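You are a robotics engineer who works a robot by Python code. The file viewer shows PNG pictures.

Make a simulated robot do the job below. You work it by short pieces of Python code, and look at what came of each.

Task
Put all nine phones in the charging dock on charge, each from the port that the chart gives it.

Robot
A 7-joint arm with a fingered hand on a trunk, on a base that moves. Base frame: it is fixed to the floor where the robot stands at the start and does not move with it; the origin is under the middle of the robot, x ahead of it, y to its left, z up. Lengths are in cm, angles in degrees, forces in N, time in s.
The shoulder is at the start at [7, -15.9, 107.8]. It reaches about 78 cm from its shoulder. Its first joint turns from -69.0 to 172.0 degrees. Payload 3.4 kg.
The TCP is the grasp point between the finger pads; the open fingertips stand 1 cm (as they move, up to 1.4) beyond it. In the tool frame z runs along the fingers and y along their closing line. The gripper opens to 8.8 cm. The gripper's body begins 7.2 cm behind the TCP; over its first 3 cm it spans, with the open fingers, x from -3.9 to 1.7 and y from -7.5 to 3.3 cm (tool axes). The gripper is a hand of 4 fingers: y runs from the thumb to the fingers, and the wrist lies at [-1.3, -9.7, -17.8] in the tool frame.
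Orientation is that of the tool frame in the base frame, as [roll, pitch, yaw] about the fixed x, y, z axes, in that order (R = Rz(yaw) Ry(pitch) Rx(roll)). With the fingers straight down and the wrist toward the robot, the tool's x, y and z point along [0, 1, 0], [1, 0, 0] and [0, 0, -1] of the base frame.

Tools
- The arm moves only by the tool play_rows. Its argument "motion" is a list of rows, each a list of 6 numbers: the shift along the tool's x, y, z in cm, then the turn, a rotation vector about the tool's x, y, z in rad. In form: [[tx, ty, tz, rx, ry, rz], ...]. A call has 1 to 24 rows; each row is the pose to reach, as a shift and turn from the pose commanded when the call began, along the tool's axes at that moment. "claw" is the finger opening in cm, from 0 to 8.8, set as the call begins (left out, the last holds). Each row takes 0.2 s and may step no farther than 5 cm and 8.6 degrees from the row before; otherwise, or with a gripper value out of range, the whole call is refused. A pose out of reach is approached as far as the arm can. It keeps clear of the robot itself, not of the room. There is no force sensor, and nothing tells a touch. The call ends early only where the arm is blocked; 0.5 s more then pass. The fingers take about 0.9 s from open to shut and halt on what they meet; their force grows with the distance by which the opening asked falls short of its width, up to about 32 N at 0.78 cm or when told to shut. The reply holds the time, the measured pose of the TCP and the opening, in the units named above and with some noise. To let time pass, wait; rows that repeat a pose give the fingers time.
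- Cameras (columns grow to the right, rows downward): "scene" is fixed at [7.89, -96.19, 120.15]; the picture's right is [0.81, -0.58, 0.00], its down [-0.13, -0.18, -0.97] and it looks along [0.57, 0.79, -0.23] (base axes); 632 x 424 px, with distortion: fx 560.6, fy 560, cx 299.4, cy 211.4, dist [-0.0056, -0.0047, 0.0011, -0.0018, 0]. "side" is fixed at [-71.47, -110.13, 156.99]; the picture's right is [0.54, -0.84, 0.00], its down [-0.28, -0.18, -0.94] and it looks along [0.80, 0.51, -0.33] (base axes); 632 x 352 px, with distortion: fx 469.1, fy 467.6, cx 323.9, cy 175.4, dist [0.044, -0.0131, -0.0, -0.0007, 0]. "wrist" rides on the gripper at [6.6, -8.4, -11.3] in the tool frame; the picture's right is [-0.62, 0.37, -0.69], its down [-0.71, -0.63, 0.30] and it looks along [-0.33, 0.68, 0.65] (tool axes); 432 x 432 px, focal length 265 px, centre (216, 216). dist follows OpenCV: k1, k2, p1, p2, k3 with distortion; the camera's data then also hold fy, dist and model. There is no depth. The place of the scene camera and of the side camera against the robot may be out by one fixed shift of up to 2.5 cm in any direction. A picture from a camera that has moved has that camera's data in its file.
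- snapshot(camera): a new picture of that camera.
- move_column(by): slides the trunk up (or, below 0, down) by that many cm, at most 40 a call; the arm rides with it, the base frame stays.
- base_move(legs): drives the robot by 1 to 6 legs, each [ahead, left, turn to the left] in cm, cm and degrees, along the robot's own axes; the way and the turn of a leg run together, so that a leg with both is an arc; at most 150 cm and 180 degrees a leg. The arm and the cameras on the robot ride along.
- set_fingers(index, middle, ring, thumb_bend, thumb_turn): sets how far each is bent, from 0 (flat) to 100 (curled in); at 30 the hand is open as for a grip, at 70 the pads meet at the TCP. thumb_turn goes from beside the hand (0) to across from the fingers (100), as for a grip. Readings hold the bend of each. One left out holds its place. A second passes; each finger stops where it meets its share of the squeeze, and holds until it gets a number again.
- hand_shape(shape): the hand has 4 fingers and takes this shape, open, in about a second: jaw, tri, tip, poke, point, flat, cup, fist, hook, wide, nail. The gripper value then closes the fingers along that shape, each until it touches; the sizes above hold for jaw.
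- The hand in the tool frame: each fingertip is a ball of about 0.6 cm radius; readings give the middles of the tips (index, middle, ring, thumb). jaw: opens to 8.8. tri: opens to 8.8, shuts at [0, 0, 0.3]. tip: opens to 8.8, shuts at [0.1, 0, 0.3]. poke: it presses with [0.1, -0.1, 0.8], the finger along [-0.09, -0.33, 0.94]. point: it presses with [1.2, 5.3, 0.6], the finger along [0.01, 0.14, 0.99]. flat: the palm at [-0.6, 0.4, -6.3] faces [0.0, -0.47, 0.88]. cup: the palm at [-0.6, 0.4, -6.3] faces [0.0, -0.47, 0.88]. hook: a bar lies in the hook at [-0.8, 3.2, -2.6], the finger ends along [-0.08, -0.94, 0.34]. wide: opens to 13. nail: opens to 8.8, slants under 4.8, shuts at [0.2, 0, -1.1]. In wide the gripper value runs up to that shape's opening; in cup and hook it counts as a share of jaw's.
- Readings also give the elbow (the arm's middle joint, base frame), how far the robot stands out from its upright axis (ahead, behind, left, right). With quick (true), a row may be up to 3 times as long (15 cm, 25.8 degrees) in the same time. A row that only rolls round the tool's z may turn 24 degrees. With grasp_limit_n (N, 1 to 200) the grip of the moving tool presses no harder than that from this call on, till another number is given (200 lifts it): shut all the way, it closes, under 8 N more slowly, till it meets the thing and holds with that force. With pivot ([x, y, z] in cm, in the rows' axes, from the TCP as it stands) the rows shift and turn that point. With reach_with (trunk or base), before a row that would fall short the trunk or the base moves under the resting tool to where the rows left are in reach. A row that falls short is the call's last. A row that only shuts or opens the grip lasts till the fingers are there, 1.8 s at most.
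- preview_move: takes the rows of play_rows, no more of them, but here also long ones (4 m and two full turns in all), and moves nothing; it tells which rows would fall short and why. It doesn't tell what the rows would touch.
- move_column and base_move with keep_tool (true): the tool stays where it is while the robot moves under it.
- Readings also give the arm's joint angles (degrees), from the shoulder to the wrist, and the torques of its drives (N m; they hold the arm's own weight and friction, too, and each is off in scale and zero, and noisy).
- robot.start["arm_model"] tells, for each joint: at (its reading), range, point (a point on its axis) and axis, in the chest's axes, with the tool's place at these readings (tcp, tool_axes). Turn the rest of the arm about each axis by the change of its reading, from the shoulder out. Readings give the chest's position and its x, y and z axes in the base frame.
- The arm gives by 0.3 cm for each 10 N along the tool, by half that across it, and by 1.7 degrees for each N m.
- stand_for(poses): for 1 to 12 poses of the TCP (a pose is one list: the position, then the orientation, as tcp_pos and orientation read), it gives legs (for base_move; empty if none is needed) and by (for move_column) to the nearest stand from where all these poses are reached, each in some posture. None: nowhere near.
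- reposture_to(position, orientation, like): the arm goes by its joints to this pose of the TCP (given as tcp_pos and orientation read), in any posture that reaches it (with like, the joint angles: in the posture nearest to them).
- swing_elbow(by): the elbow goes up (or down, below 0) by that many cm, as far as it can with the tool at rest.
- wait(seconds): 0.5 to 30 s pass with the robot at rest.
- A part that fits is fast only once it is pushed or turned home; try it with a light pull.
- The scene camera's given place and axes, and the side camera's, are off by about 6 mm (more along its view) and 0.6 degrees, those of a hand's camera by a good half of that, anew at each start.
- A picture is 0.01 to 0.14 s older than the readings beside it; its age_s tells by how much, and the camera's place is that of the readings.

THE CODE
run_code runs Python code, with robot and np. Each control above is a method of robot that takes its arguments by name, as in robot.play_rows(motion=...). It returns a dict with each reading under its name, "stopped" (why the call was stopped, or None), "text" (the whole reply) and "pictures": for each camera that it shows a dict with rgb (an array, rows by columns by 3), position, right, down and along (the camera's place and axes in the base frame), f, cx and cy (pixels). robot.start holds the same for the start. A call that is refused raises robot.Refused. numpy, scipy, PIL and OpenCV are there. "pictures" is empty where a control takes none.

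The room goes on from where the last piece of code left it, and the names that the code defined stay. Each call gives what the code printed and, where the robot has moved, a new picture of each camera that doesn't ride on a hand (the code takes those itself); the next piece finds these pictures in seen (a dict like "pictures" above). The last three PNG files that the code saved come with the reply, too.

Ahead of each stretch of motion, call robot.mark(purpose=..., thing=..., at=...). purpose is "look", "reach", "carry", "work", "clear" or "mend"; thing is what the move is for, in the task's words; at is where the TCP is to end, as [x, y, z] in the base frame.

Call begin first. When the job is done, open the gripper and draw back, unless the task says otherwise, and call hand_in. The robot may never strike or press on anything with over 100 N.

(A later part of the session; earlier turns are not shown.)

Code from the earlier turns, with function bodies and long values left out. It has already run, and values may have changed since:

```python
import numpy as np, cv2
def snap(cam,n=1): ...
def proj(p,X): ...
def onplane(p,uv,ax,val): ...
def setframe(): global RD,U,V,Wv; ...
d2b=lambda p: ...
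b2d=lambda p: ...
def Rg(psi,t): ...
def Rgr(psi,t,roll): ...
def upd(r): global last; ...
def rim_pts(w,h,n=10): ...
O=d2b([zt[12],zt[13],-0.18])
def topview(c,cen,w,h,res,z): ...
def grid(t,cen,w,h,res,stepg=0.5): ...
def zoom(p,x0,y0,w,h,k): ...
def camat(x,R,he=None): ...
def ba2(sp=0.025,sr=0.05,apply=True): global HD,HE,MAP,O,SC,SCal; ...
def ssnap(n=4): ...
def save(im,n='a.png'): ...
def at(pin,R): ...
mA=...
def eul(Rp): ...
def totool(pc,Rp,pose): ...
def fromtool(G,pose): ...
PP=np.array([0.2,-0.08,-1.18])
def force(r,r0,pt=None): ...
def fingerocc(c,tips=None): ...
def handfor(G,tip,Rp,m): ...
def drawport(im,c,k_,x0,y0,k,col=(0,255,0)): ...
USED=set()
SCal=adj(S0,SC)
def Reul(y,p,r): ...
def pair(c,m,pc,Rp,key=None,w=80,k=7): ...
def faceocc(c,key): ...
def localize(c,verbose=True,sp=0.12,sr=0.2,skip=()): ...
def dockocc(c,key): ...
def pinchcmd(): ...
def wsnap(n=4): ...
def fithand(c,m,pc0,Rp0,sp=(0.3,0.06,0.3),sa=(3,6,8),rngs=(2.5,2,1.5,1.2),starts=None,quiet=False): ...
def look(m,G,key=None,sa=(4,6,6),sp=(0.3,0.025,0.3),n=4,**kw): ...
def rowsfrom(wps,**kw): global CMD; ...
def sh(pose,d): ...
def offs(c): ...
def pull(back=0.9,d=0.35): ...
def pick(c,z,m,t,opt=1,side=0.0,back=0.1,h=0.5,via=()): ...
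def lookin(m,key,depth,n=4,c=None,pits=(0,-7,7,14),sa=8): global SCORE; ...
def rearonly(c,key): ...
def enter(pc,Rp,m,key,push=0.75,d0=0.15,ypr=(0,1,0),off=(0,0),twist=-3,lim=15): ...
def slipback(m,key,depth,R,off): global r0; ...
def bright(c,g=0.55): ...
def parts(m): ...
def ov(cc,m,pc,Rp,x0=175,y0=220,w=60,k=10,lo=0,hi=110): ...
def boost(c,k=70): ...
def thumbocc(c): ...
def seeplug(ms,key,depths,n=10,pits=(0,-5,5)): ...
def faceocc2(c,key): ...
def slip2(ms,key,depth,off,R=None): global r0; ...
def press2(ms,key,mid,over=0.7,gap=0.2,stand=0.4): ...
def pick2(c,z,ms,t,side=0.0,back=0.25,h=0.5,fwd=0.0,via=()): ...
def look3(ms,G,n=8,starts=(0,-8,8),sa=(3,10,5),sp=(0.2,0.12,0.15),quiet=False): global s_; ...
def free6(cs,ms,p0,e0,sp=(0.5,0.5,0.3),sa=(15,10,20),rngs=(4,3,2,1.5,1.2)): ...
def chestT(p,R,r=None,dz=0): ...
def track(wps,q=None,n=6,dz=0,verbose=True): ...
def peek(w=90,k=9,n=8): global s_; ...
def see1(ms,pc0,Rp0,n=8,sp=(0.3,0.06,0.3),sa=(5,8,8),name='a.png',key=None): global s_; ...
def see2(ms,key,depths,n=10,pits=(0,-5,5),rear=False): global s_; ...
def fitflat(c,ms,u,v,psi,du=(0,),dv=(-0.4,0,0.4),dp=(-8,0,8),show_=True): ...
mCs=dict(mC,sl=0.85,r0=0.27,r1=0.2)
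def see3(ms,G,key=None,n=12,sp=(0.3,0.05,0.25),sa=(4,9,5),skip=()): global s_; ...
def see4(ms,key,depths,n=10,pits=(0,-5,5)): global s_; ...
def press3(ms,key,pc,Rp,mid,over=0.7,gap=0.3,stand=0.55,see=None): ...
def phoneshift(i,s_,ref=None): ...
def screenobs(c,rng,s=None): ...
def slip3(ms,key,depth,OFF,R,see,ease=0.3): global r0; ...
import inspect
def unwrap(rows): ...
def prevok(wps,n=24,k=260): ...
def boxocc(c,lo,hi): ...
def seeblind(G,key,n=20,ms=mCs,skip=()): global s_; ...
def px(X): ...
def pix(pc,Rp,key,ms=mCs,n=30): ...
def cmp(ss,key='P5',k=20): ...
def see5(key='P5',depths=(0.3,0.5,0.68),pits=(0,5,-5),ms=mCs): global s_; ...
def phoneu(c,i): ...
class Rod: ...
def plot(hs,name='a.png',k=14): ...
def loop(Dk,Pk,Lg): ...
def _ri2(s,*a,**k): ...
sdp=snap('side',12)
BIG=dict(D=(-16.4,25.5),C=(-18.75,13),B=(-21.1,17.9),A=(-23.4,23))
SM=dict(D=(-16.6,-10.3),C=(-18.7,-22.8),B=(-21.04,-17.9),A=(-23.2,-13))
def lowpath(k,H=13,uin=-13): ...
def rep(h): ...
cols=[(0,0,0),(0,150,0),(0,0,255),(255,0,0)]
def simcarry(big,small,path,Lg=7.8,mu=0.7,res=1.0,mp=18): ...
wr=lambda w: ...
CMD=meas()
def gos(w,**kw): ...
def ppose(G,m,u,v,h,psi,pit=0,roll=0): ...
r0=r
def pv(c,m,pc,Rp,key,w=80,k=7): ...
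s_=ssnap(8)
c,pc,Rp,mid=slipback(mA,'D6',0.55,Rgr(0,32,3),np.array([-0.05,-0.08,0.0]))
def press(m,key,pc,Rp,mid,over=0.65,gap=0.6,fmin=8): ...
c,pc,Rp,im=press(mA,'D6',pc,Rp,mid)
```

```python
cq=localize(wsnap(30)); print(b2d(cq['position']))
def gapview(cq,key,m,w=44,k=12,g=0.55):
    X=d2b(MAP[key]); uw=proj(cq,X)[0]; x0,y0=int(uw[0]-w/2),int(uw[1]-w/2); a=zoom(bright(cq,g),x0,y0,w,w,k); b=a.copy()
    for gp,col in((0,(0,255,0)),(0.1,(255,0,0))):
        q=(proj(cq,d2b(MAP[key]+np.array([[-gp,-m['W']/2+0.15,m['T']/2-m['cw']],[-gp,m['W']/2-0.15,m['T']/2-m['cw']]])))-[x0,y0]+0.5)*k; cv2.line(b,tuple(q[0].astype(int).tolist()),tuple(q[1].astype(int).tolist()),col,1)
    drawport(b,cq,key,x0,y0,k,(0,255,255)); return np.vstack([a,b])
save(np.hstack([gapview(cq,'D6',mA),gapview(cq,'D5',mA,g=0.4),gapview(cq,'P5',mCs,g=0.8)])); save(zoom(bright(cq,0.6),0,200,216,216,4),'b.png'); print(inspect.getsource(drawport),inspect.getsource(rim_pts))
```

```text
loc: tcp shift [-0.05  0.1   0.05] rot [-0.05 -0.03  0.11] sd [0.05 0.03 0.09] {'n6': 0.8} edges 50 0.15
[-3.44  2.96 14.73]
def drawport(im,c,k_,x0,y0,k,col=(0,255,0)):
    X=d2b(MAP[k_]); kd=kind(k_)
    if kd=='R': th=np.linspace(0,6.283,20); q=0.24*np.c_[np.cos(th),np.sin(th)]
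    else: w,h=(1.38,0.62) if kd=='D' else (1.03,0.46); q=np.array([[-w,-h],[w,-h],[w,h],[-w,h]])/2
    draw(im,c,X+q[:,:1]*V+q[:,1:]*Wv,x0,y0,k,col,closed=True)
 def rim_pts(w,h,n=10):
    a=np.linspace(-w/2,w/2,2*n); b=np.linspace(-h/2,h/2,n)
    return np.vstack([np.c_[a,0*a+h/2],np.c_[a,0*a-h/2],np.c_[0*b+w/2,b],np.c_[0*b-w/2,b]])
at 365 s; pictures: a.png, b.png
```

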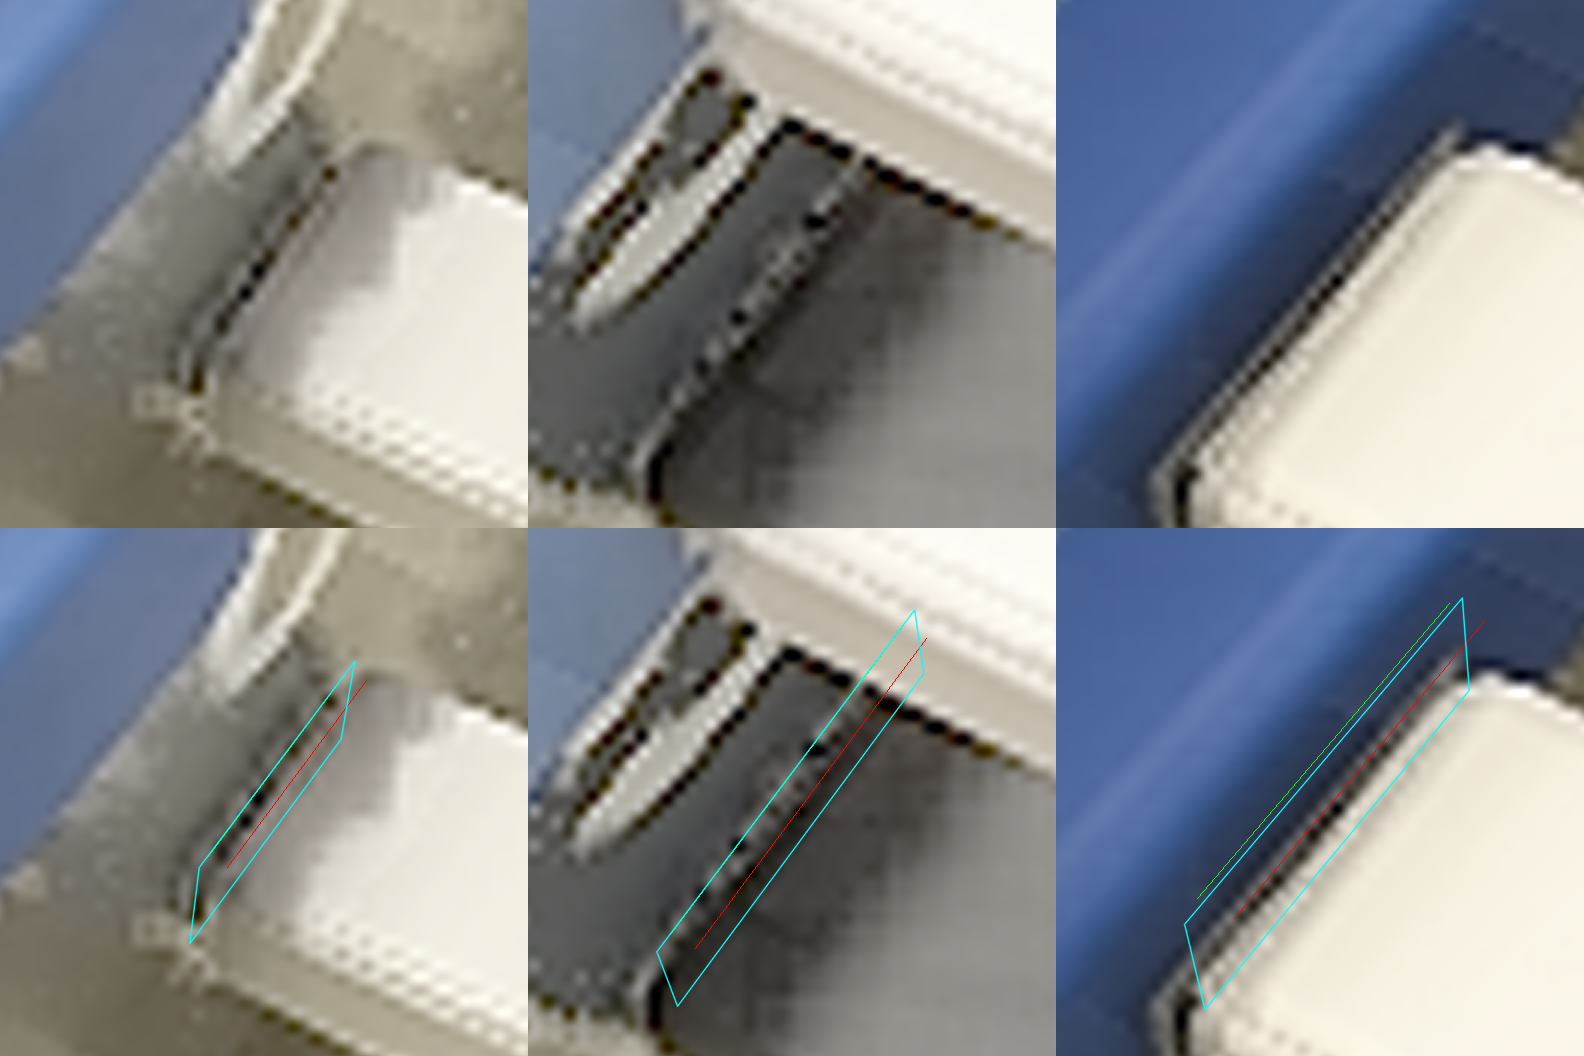

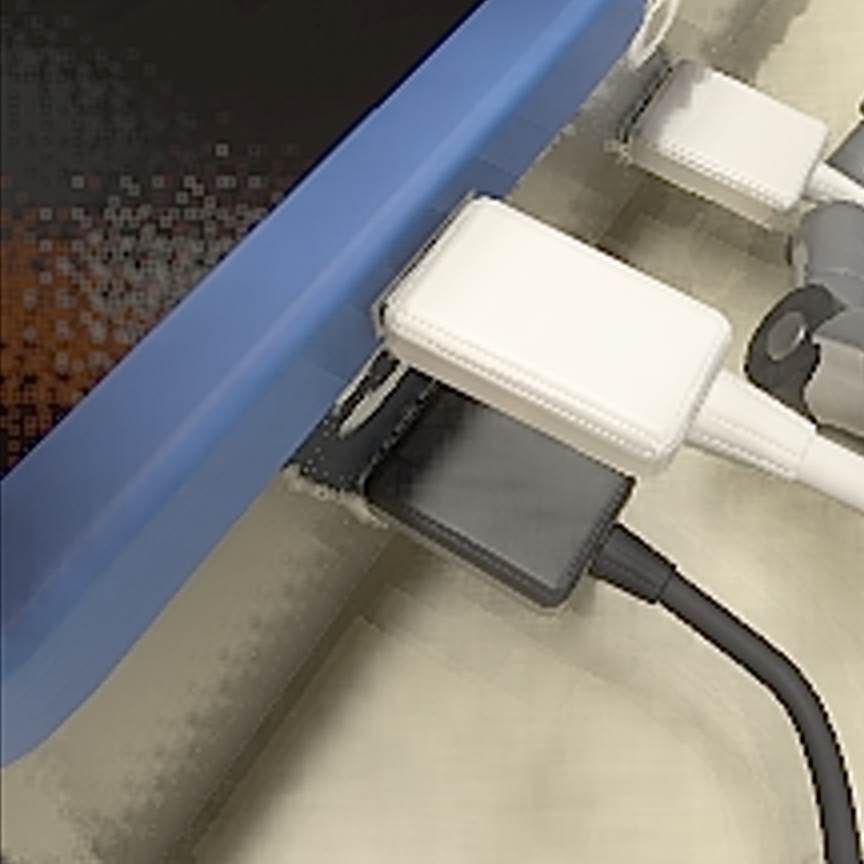

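```python
x,R=cq['pose']; print(b2d(x+cq['tips'][[0,3]]@R.T)); s=CMD
r0=rowsfrom([sh(s,[0.05,-0.03,0.03])]*2,claw=0.6,grasp_limit_n=25)
r=rowsfrom([sh(s,[0.35,-0.06,0.06]),sh(s,[0.65,-0.12,0.12]),sh(s,[0.95,-0.19,0.2]),sh(s,[1.2,-0.24,0.26]),sh(s,[1.2,-0.24,0.26])]); print(force(r,r0,PP),r['opening'])
cq=localize(wsnap(20)); x,R=cq['pose']; print(b2d(x+cq['tips'][[0,3]]@R.T),b2d(cq['position']))
c,pc,Rp,_=lookin(mA,'D6',[0.8,0.93],c=dockocc(faceocc(fingerocc(boost(dict(cq),80)),'D6'),'D6'),pits=(0,5)); pv(c,mA,pc,Rp,'D6')
save(np.hstack([gapview(cq,'D6',mA),gapview(cq,'D5',mA,g=0.4),gapview(cq,'P5',mCs,g=0.8)]),'b.png')
```

```text
[[-3.06 -5.6   2.32]
 [-3.29 -4.3   2.53]]
(array([-14.84,  -0.42,  -2.74]), np.float64(1.5338319406680874)) 0.66
loc: tcp shift [-0.12 -0.01 -0.08] rot [ 0.06 -0.02  0.01] sd [0.05 0.04 0.1 ]  edges 38 0.11
[[-2.87 -6.02  2.7 ]
 [-3.19 -4.26  2.82]] [-3.06  2.84 14.97]
depth 0.96 tip [ 0.96 -4.92  2.48] ypr [ 2.66 -2.25 -0.4 ] rear [-2.3  -5.08  2.61] score 0.76
at 367 s; pictures: scene, side, a.png, b.png
```

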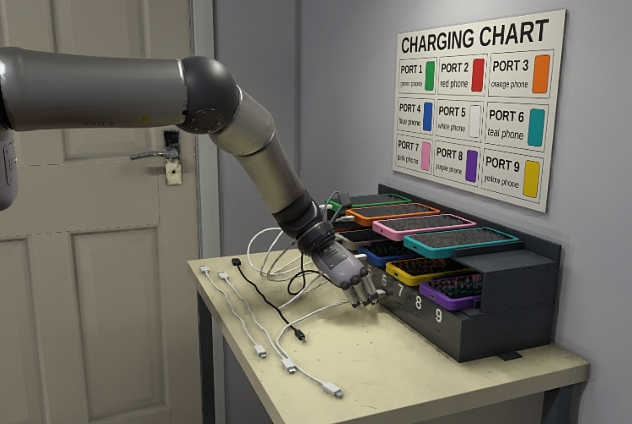

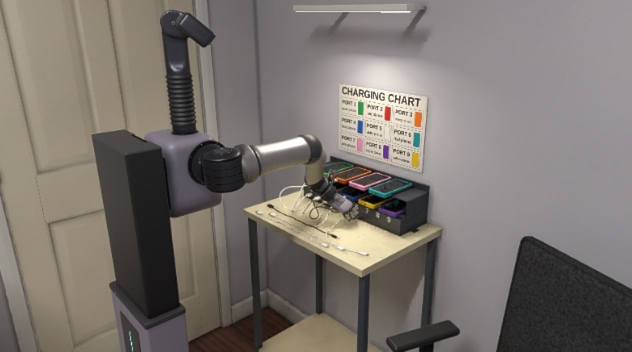

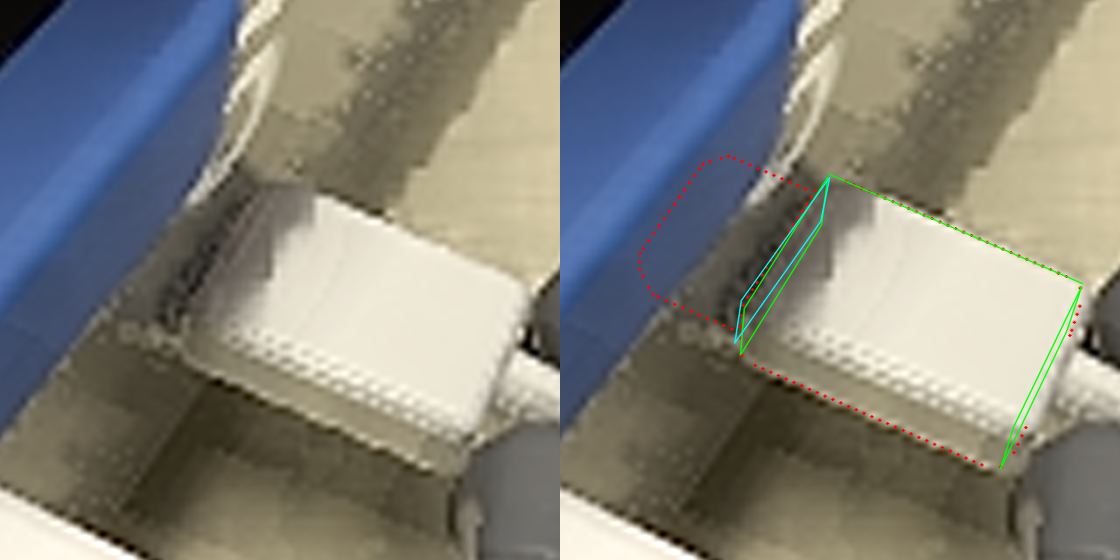

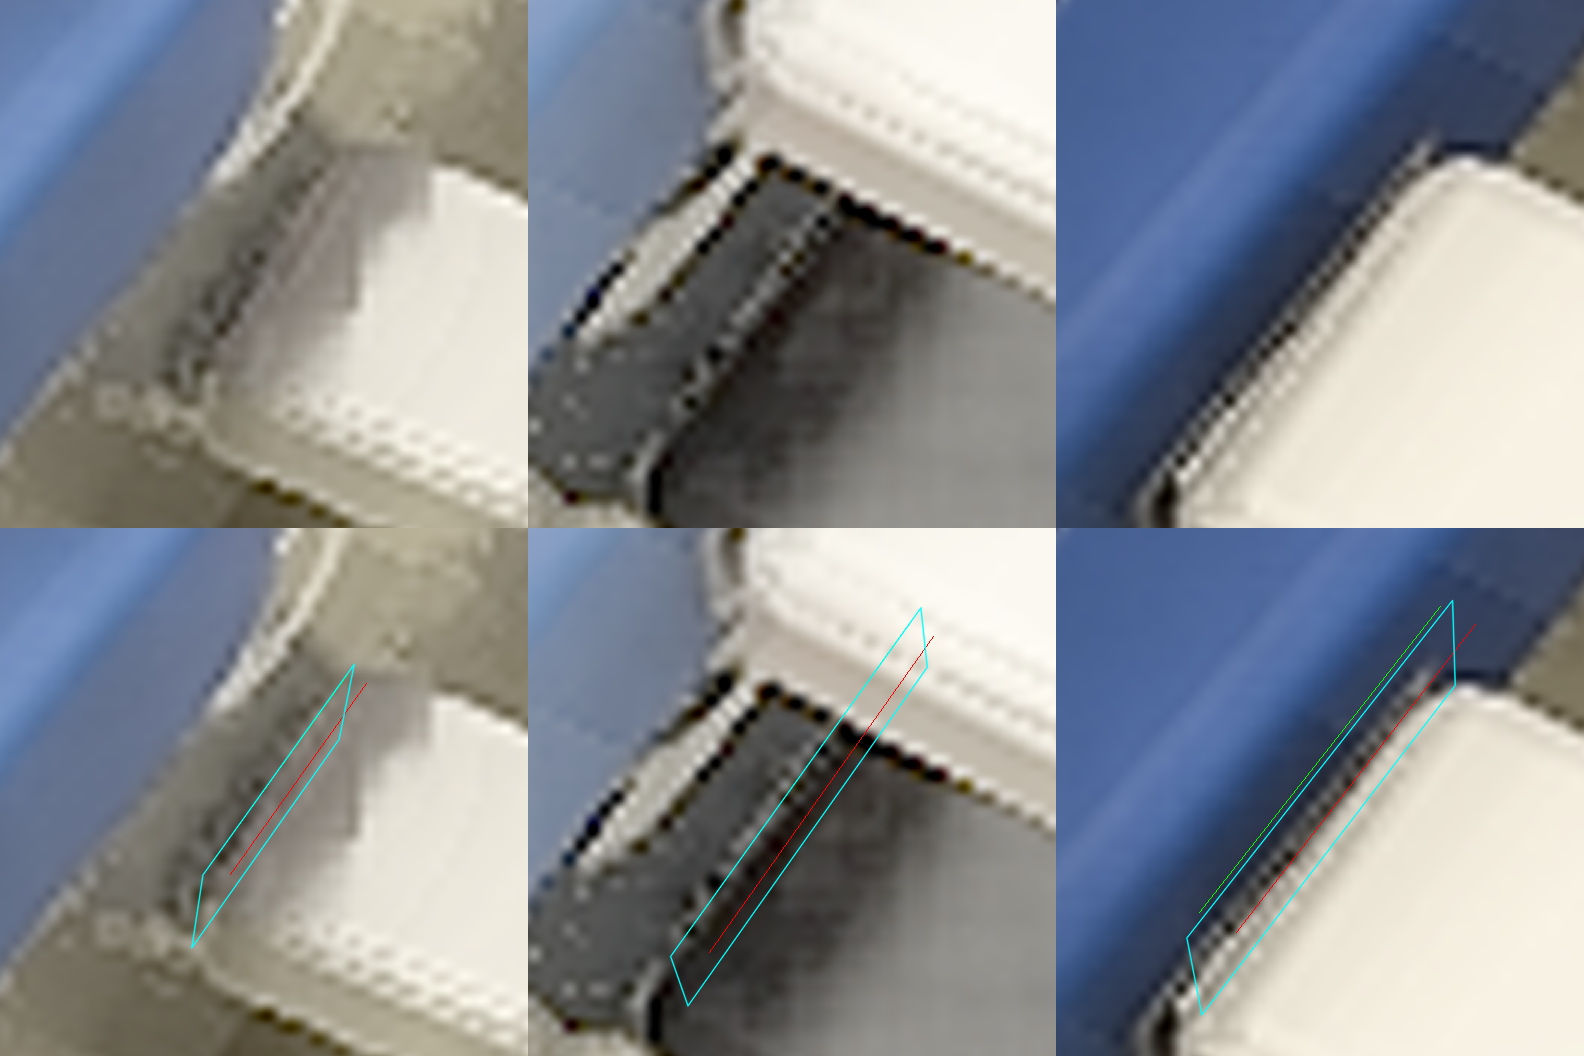

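```python
cw=camat(*at([-18.75,12.95,3.03],Rg(90,27)))
wp=np.array([(470,113),(360,102),(290,125),(250,200),(265,275),(310,355),(360,398),(400,402)])/2
sp_=np.array([(600,283),(450,272),(370,268),(280,300),(215,370),(197,440),(215,520),(280,572),(350,595),(450,575)])/7+[220,190]
sc_=np.concatenate([np.linspace(sp_[i],sp_[i+1],30) for i in range(len(sp_)-1)])
for q in wp:
    X=np.array([onplane(cw,q,2,O[2]+h) for h in np.arange(0,11,0.05)]); uv=proj(SCal,X); d=np.linalg.norm(uv[:,None]-sc_[None],axis=2).min(1); i=d.argmin(); print(b2d(X[i]).round(1),d[i].round(1))
s_=ssnap(10); print(fitflat(s_,mA,-16.4,25.5,90,show_=False,dp=(-15,0,15)))
```

```text
[-3.8 19.2  7.2] 0.3
[-9.3 21.5  7.6] 0.0
[-11.6  22.6   6.8] 0.2
[-13.9  22.3   5.3] 0.1
[-15.1  20.8   4. ] 0.1
[-15.4  18.6   2.3] 0.1
[-16.1  16.4   2.5] 1.1
[-14.   15.5   1. ] 0.1
on table [-16.46  25.67  84.04] score 0.50
[-16.46  25.67  84.04]
at 367 s; pictures: none, as the robot has not moved
```

```python
def tableview(name='a.png',n=12):
    global s_
    s_=ssnap(n); t=grid(topview(bright(s_,0.9),(-14,0),66,26,0.045,0.25),(-14,0),66,26,0.045,1.0); save(t,name)
tableview()
```

```text
at 367 s; pictures: a.png
```

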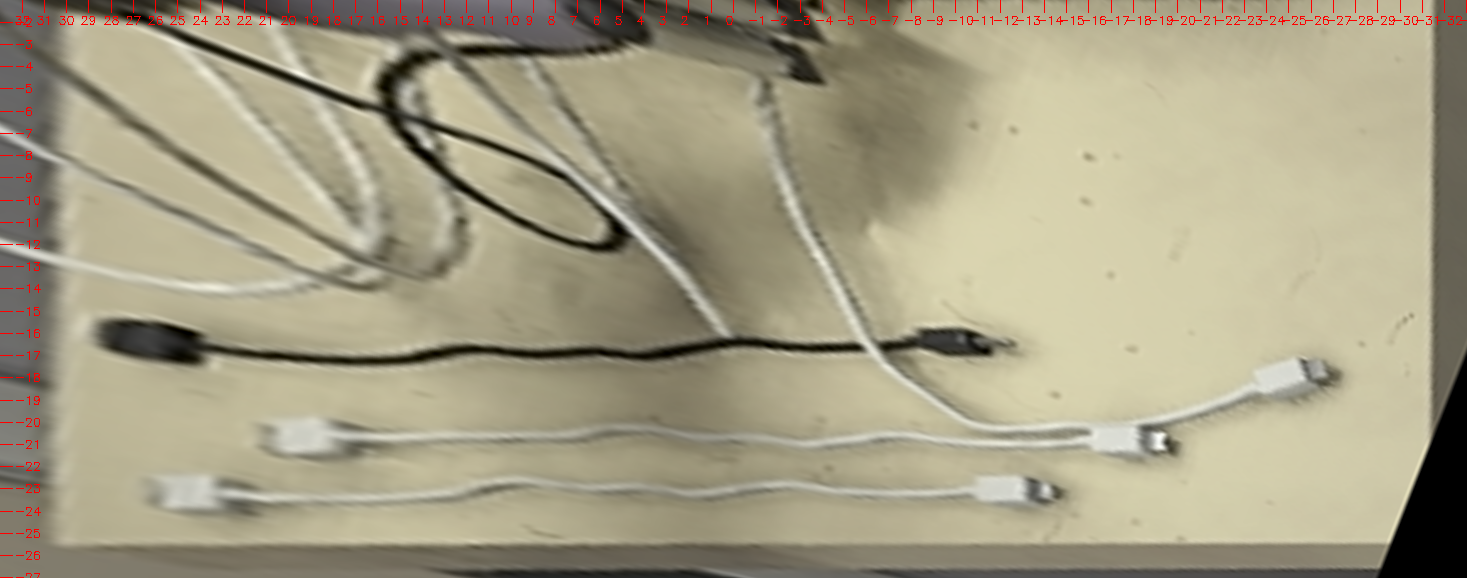

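```python
robot.mark(purpose='clear',thing='big plug in port 6',at=(CMD[0]+RD@np.array([-2.2,-0.6,2.4])).round(1).tolist())
s=CMD; rowsfrom([sh(s,[-0.6,0.08,-0.08]),sh(s,[-1.2,0.15,-0.15]),sh(s,[-1.3,0.1,0.3]),sh(s,[-2.2,-0.6,2.4])],claw=2.25)
robot.mark(purpose='reach',thing='big plug of the black cable',at=at([-16.45,25.4,0.5],Rg(90,27))[0].round(1).tolist())
w=[at([-9,-6.5,11.5],Rg(8,30)),at([-18,2,15],Rg(45,27)),at([-21.5,17,10],Rg(80,27)),at([-20.2,25.2,3.2],Rg(88,27))]
r0=gos(w)
c=fingerocc(localize(wsnap(8),sr=0.3)); boost(c); z=fitflat(c,mA,-16.45,25.6,88,du=(-0.2,0,0.2),dp=(-6,0,6)); print(offs(c))
```

```text
rows 15 t 372.4 tcp [-20.04  25.7    2.04] err [ 0.07  0.15 -0.02] ang 0.25 open 2.41 q [100, -14, 48, 91, 39, 46, -27]
loc: tcp shift [ 0. -0.  0.] rot [0. 0. 0.] sd [0.12 0.12 0.12]  edges 0 
on table [-16.48  25.28  84.45] score 0.68
[-0.06 -0.15  0.02]
at 372 s; pictures: scene, side, a.png
```

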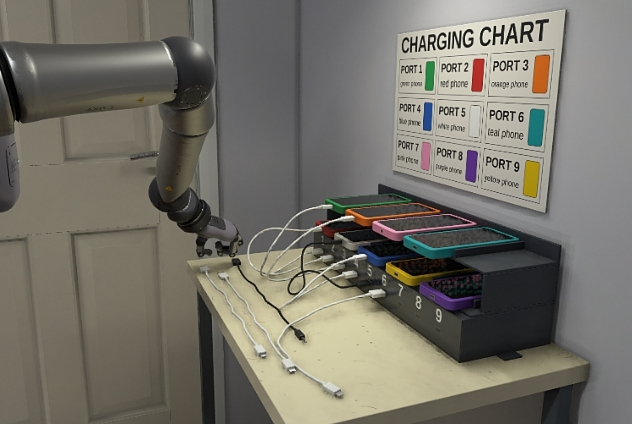

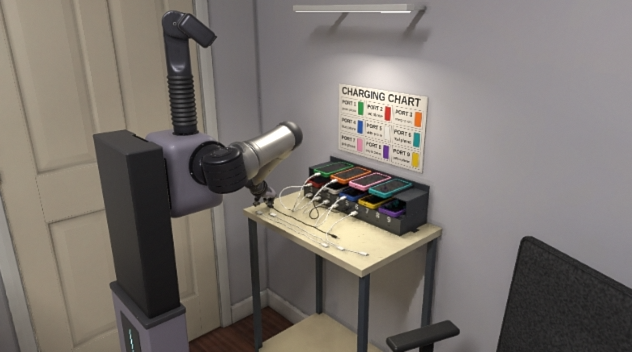

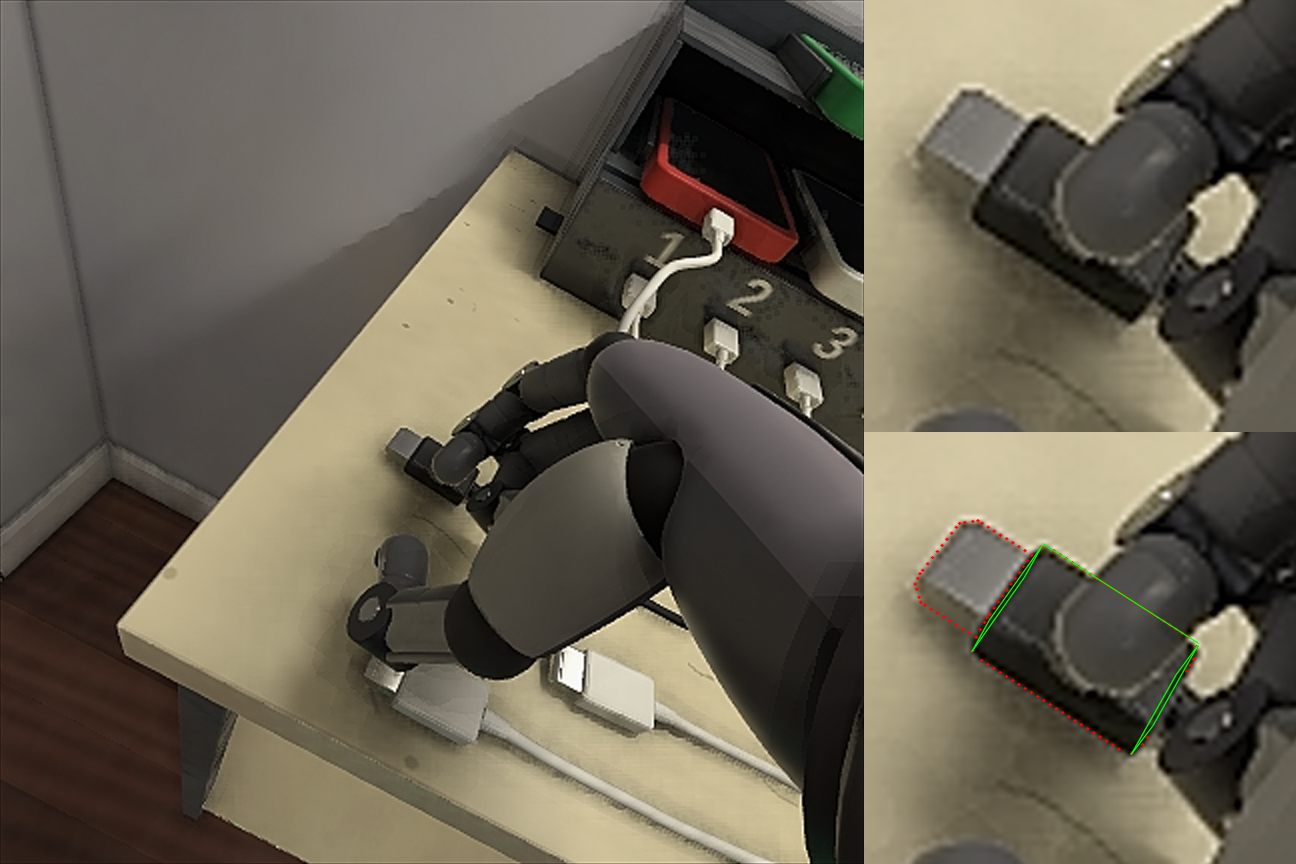

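```python
c,pc,Rp,G=pick(c,z,mA,28,back=0.15,h=0.55,via=[at([-18.2,25.2,2.2],Rg(85,28)),at([-16.7,25.15,1.9],Rg(84.5,28))])
uw=proj(c,pc)[0]; save(np.hstack([zoom(bright(c,0.7),0,0,432,432,2),ov(c,mA,pc,Rp,x0=int(uw[0]-40),y0=int(uw[1]-36),w=72,k=6,hi=160)]))
s_=ssnap(8); save(zoom(bright(s_,0.9),180,170,170,150,6),'b.png')
```

```text
rows 6 t 374.1 tcp [-16.14  25.46  -0.28] err [0.3  0.11 0.29] ang 0.54 open 2.48 q [95, -14, 45, 81, 38, 42, -28]
down [[-14.53, 25.0, 0.89], [-18.07, 25.27, 0.94]] [-0.25 -0.27  7.43]
grip t 375.0 None open 1.41 tips [0.34, 1.14, -1.07] [0.32, -1.44, -1.2] dock [[-15.07, 24.93, 0.76], [-17.65, 25.1, 0.85]]
[-1.   -0.69  5.2 ]
loc: tcp shift [-0.05  0.08 -0.04] rot [0.02 0.08 0.02] sd [0.08 0.07 0.11] {'T19': 0.1, 'T21': 0.1} edges 0 
fit d [ 0.25 -0.09 -0.01  0.09  1.77 -0.97] sd [1.73 0.93 0.71] rms 0.20 score 0.70
plug [-16.29  25.33   0.42] [83.48 -1.77  0.08] inhand [ 0.39 -0.06 -0.71] tips mid [-16.4   25.09   0.77]
at 375 s; pictures: scene, side, a.png, b.png
```

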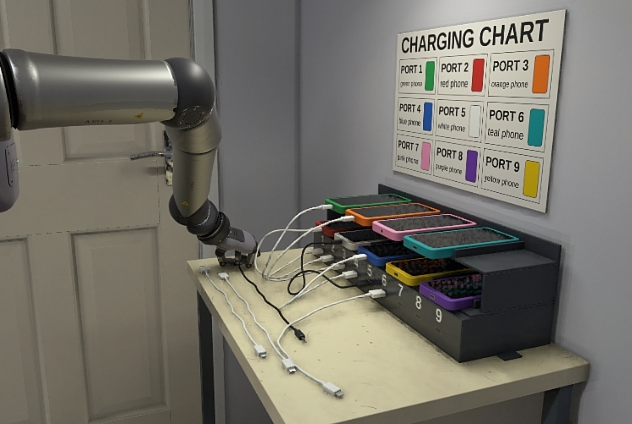

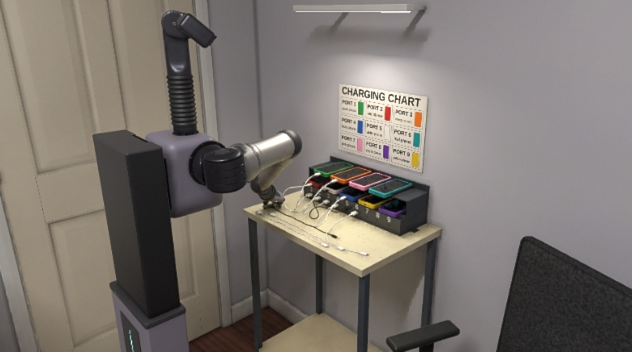

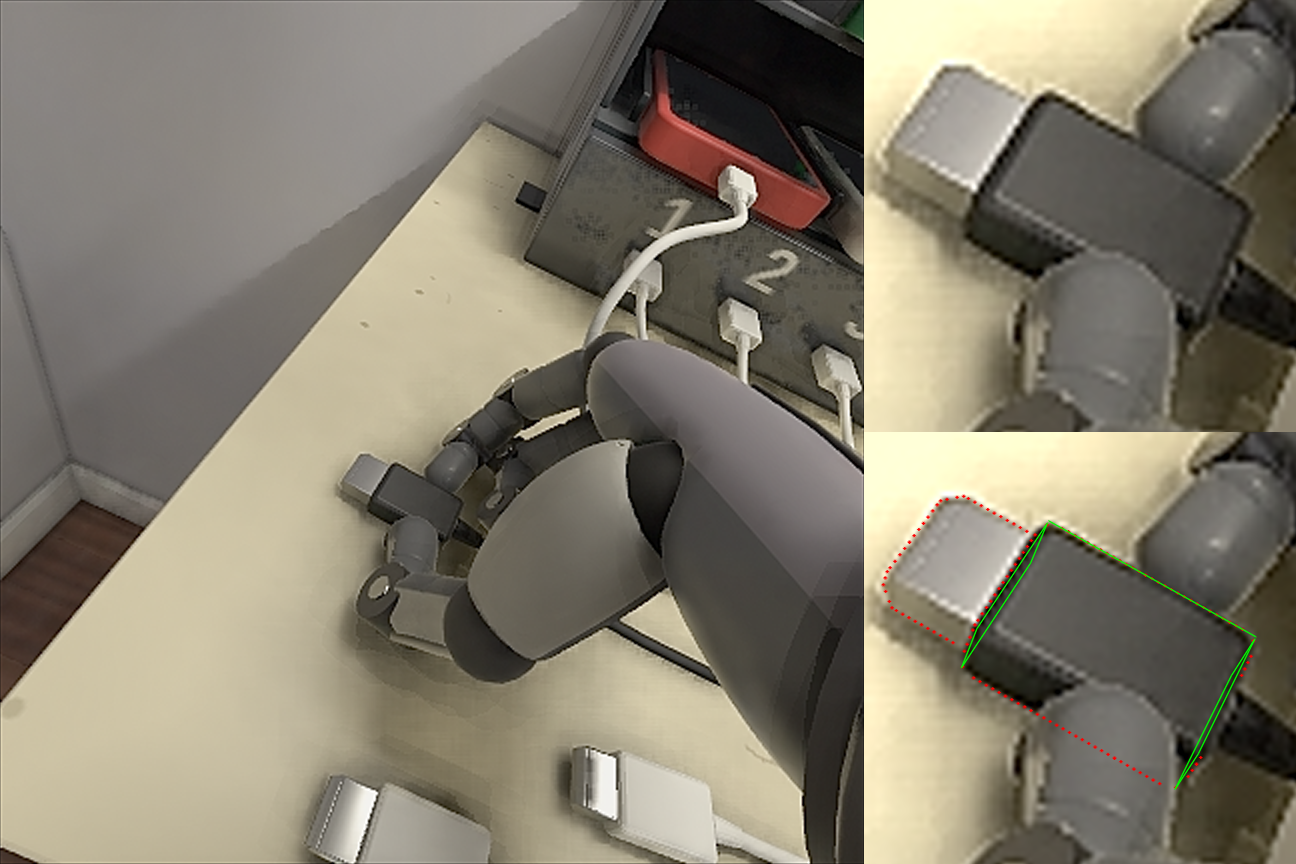

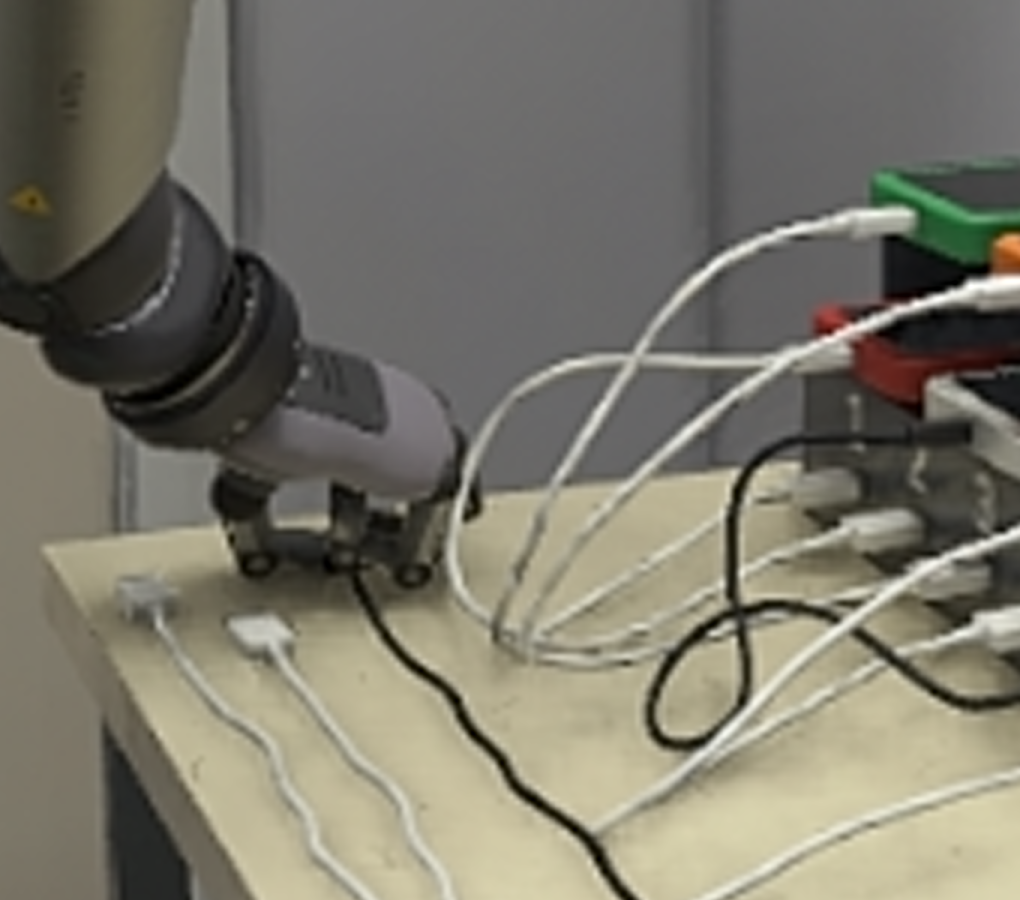

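```python
P=MAP['D7']; robot.mark(purpose='carry',thing='big plug of the black cable to port 7',at=handfor(G,P+[-2.6,0,0.1],Reul(0,3,0),mA)[0].round(1).tolist())
p=pinchcmd(); R=CMD[1]; r=rowsfrom([at(p+[-0.05,0,0.7],R),at(p+[-0.3,0,1.6],R)])
w=[ppose(G,mA,*q) for q in [(-18.5,25,4.5,85,3),(-20,24,11,85,10),(-20,21,22,75,18)]]
r=gos(w,step=3.0,astep=6)
c,pc,Rp,G=look(mA,G,n=4); print(last['opening'],G[0])
s_=ssnap(8); save(zoom(bright(s_,0.9),170,100,260,310,3),'b.png')
```

```text
rows 8 t 378.1 tcp [-19.69  21.39  21.1 ] err [ 0.17  0.15 -0.14] ang 0.14 open 1.23 q [117, 10, 64, 118, 36, 56, -13]
loc: tcp shift [0. 0. 0.] rot [0. 0. 0.] sd [0.12 0.12 0.12]  edges 0 
fit d [ 0.03  0.   -0.13  3.58 -2.67  0.8 ] sd [1.98 1.01 0.74] rms 0.38 score 0.65
tip [-19.33  23.14  22.49] ypr [75.85 20.6   3.36] inhand [ 0.35 -0.06 -0.58] tips mid [ 0.24 -0.12 -1.03]
1.23 [ 0.35 -0.06 -0.58]
at 378 s; pictures: scene, side, b.png
```

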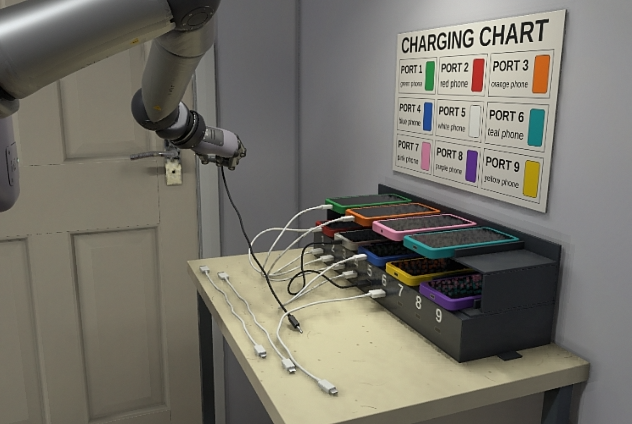

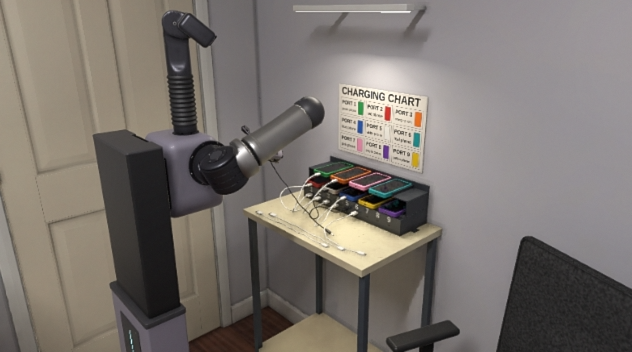

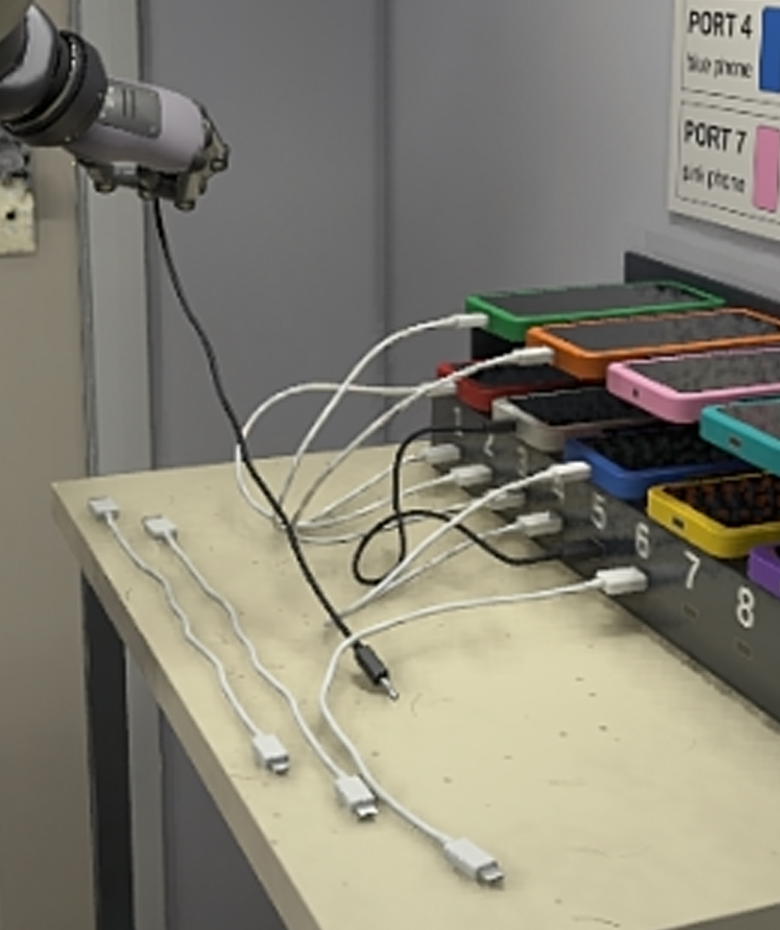

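```python
c=fingerocc(localize(wsnap(10))); boost(c); pc,Rp=fithand(c,mA,*fromtool(G,c['pose']),sp=(0.3,0.025,0.3),sa=(4,6,6)); x,R=c['pose']; print((x+R@c['tips'][[0,3]].mean(0)-pc)@Rp,c['tips'])
uw=proj(c,pc)[0]; save(ov(c,mA,pc,Rp,x0=int(uw[0]-40),y0=int(uw[1]-36),w=72,k=6,hi=200),'b.png')
pre=[(-16.5,25.3,2,85),(-18.5,25,4.5,85,3),(-20,24,11,85,10),(-20,21,22,75,20)]
cands=[pre+[(-20,17,29,55,25),(-17,8,34.5,-5,25),(-13,0,30,-35,22),(-10,-8,18,-35,12),(-8,-11,8,-10),(-6,-10,3.5,0),(-1.2,-10,2.54,0)],
pre+[(-20,19,30,55,25),(-17,10,35,-5,25),(-13,0,31,-35,22),(-10,-8,18,-35,12),(-8,-11,8,-10),(-6,-10,3.5,0),(-1.2,-10,2.54,0)],
pre+[(-20,18,28,55,25),(-16,6,30,0,25),(-12,-4,26,-35,22),(-10,-10,16,-35,12),(-8,-11,8,-10),(-6,-10,3.5,0),(-1.2,-10,2.54,0)],
pre+[(-20,19,30,55,25),(-18,9,36,-15,25),(-16,-2,31,-50,22),(-13,-10,19,-45,12),(-9,-12,8,-10),(-6,-10,3.5,0),(-1.2,-10,2.54,0)]]
ims=[]
for mu in (0.45,0.7):
    h0=simcarry(BIG['D'],SM['D'],pre,7.5,mu); print('now',h0[-1][-2:].mean(0))
    hs=[(simcarry(BIG['D'],SM['D'],p_,7.5,mu),cl) for p_,cl in zip(cands,cols)]; ims.append(plot(hs,k=11))
    for h,_ in hs: print(mu,rep(h))
save(np.vstack(ims))
```

```text
loc: tcp shift [0. 0. 0.] rot [0. 0. 0.] sd [0.12 0.12 0.12]  edges 0 
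fit d [-0.    0.   -0.04  2.87 -1.44 -0.13] sd [1.88 1.   0.79] rms 0.33 score 0.62
[-0.29  0.1   0.39] [[ 0.31  1.17 -1.04]
 [-0.7  -0.4  -4.59]
 [-2.1  -0.55 -5.22]
 [ 0.17 -1.42 -1.02]]
now [-17.39  -4.3    0.18]
0.45 ('end', [-17.2, 9.0], 'psi 59', 'umin -22.2')
0.45 ('end', [-20.2, 6.4], 'psi 61', 'umin -24.2')
0.45 ('end', [-21.7, -0.1], 'psi -113', 'umin -22.2')
0.45 ('end', [-21.7, 8.2], 'psi 70', 'umin -24.5')
now [-17.31  -5.11   0.31]
0.7 ('end', [-18.9, 2.8], 'psi -147', 'umin -20.2')
0.7 ('end', [-20.2, 5.3], 'psi 78', 'umin -22.3')
0.7 ('end', [-14.6, 1.1], 'psi 2', 'umin -24.9')
0.7 ('end', [-21.9, 7.4], 'psi 85', 'umin -23.1')
at 378 s; pictures: b.png, a.png
```

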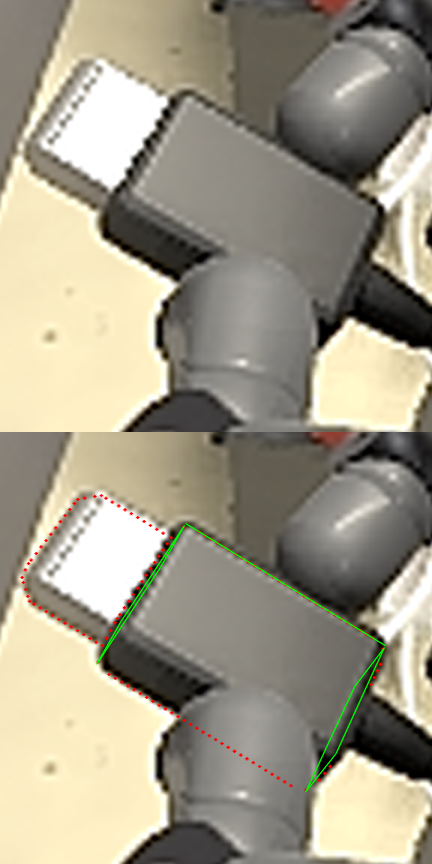

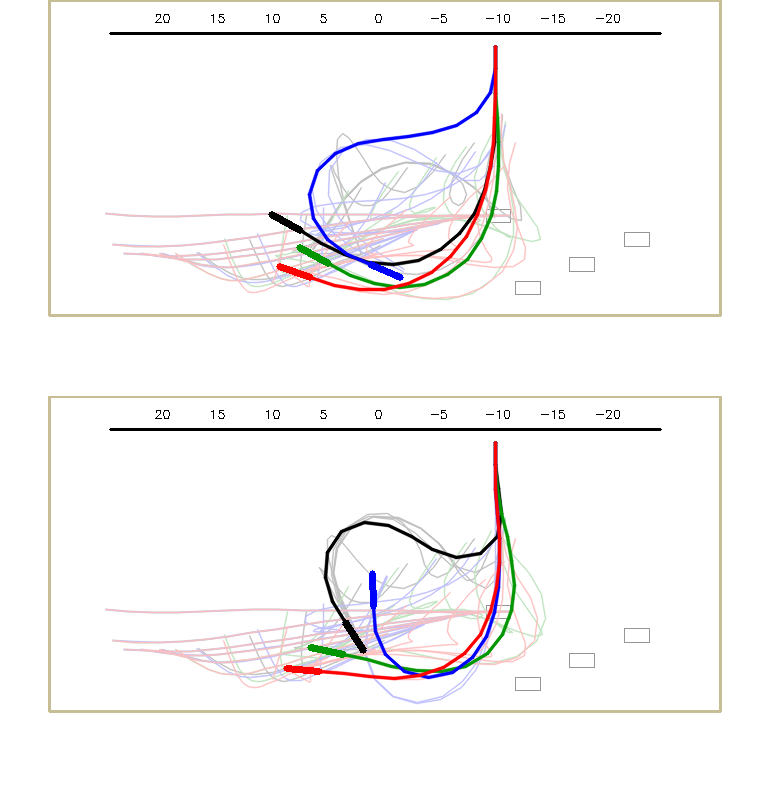

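```python
G=totool(pc,Rp,c['pose'])
w=[ppose(G,mA,*q) for q in [(-20,19.5,30,55,27),(-15,10,36.5,-20,27)]]
r=gos(w,step=3.5,astep=7)
c=fingerocc(localize(wsnap(6))); boost(c); pc,Rp=fithand(c,mA,*fromtool(G,c['pose']),sp=(0.3,0.025,0.3),sa=(4,6,6)); x,R=c['pose']; print((x+R@c['tips'][[0,3]].mean(0)-pc)@Rp,eul(Rp),last['opening'])
s_=ssnap(6); sdp=snap('side',6); save(np.hstack([zoom(bright(s_,0.9),170,40,260,370,3),zoom(sdp,220,90,148,185,6)]),'b.png')
```

```text
Traceback (most recent call last):
  File "code238", line 3, in <module>
    r=gos(w,step=3.5,astep=7)
  File "code221", line 2, in gos
    n,t=prevok(w); assert t.startswith('every row'),t
                          ~~~~~~~~~~~~^^^^^^^^^^^^^
AssertionError: would fall short: row 12, 13, 14, 15 (row 12: the arm would meet the robot's body; short by 0.4 cm and 2.0 degrees; no clear posture reaches the last pose from here; it does with the base 7.1 cm ahead and 7.1 to the left; it does with the tool turned by [8.0,
at 378 s; pictures: scene, side
```

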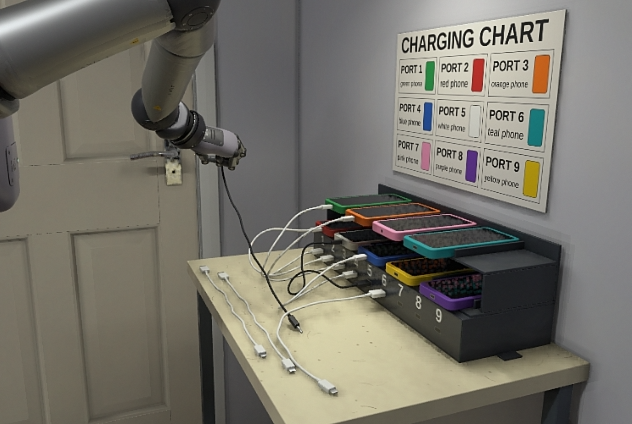

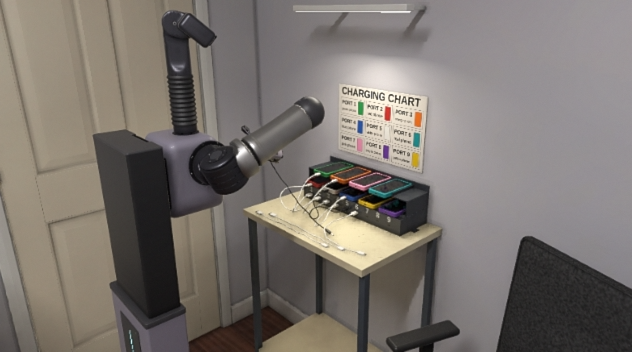

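```python
for top in [(-15,10,36.5,5,22),(-13,7,36.5,0,20),(-12,7,36.5,-10,15),(-12,4,36.5,-20,20),(-13,9,36.5,15,22),(-11,8,36,0,12)]:
    w=[ppose(G,mA,*q) for q in [(-20,19.5,30,60,25),top,(-10,-2,27,-25,18),(-8.5,-9,15,-25,10),(-7.5,-11,7,-8,4),(-5,-10,2.6,0,3)]]
    print(top,prevok(w,k=130))
```

```text
(-15, 10, 36.5, 5, 22) (24, 'every row is in reach')
(-13, 7, 36.5, 0, 20) (24, 'every row is in reach')
(-12, 7, 36.5, -10, 15) (26, 'every row is in reach')
(-12, 4, 36.5, -20, 20) (27, 'every row is in reach')
(-13, 9, 36.5, 15, 22) (23, 'every row is in reach')
(-11, 8, 36, 0, 12) (24, 'every row is in reach')
at 378 s; pictures: scene, side
```

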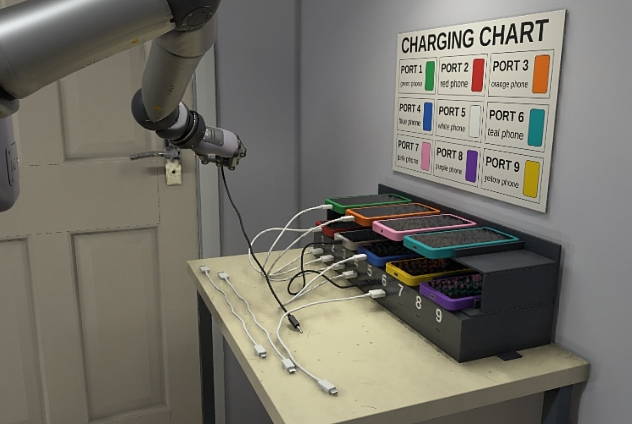

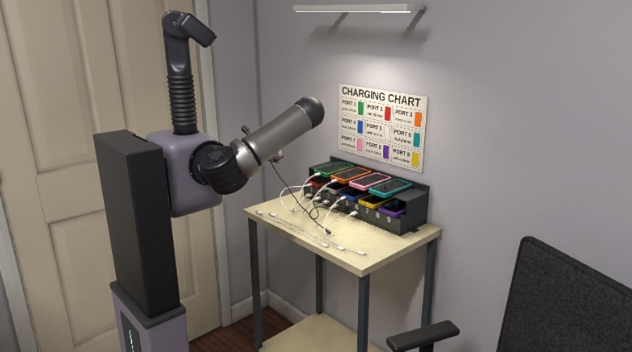

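```python
w=[ppose(G,mA,*q) for q in [(-19.5,19,30,58,25),(-13,9.5,36.5,3,22)]]
r=gos(w,step=3.5,astep=7)
c=fingerocc(localize(wsnap(6))); boost(c); pc,Rp=fithand(c,mA,*fromtool(G,c['pose']),sp=(0.3,0.025,0.3),sa=(4,6,6)); x,R=c['pose']; print((x+R@c['tips'][[0,3]].mean(0)-pc)@Rp,eul(Rp),last['opening'])
s_=ssnap(6); sdp=snap('side',6); save(np.hstack([zoom(bright(s_,0.9),170,40,260,370,3),zoom(sdp,220,90,148,185,6)]),'b.png')
```

```text
rows 11 t 380.7 tcp [-12.74   9.53  35.88] err [ 0.08  0.16 -0.02] ang 0.38 open 1.15 q [136, -10, 63, 83, 89, 104, -4]
loc: tcp shift [0. 0. 0.] rot [0. 0. 0.] sd [0.12 0.12 0.12]  edges 0 
fit d [  0.04  -0.     0.04  -2.4  -10.16   1.49] sd [2.21 1.38 1.29] rms 0.36 score 0.48
[-0.32  0.04  0.39] [ 5.37 32.1  -3.72] 1.15
at 383 s; pictures: scene, side, b.png
```

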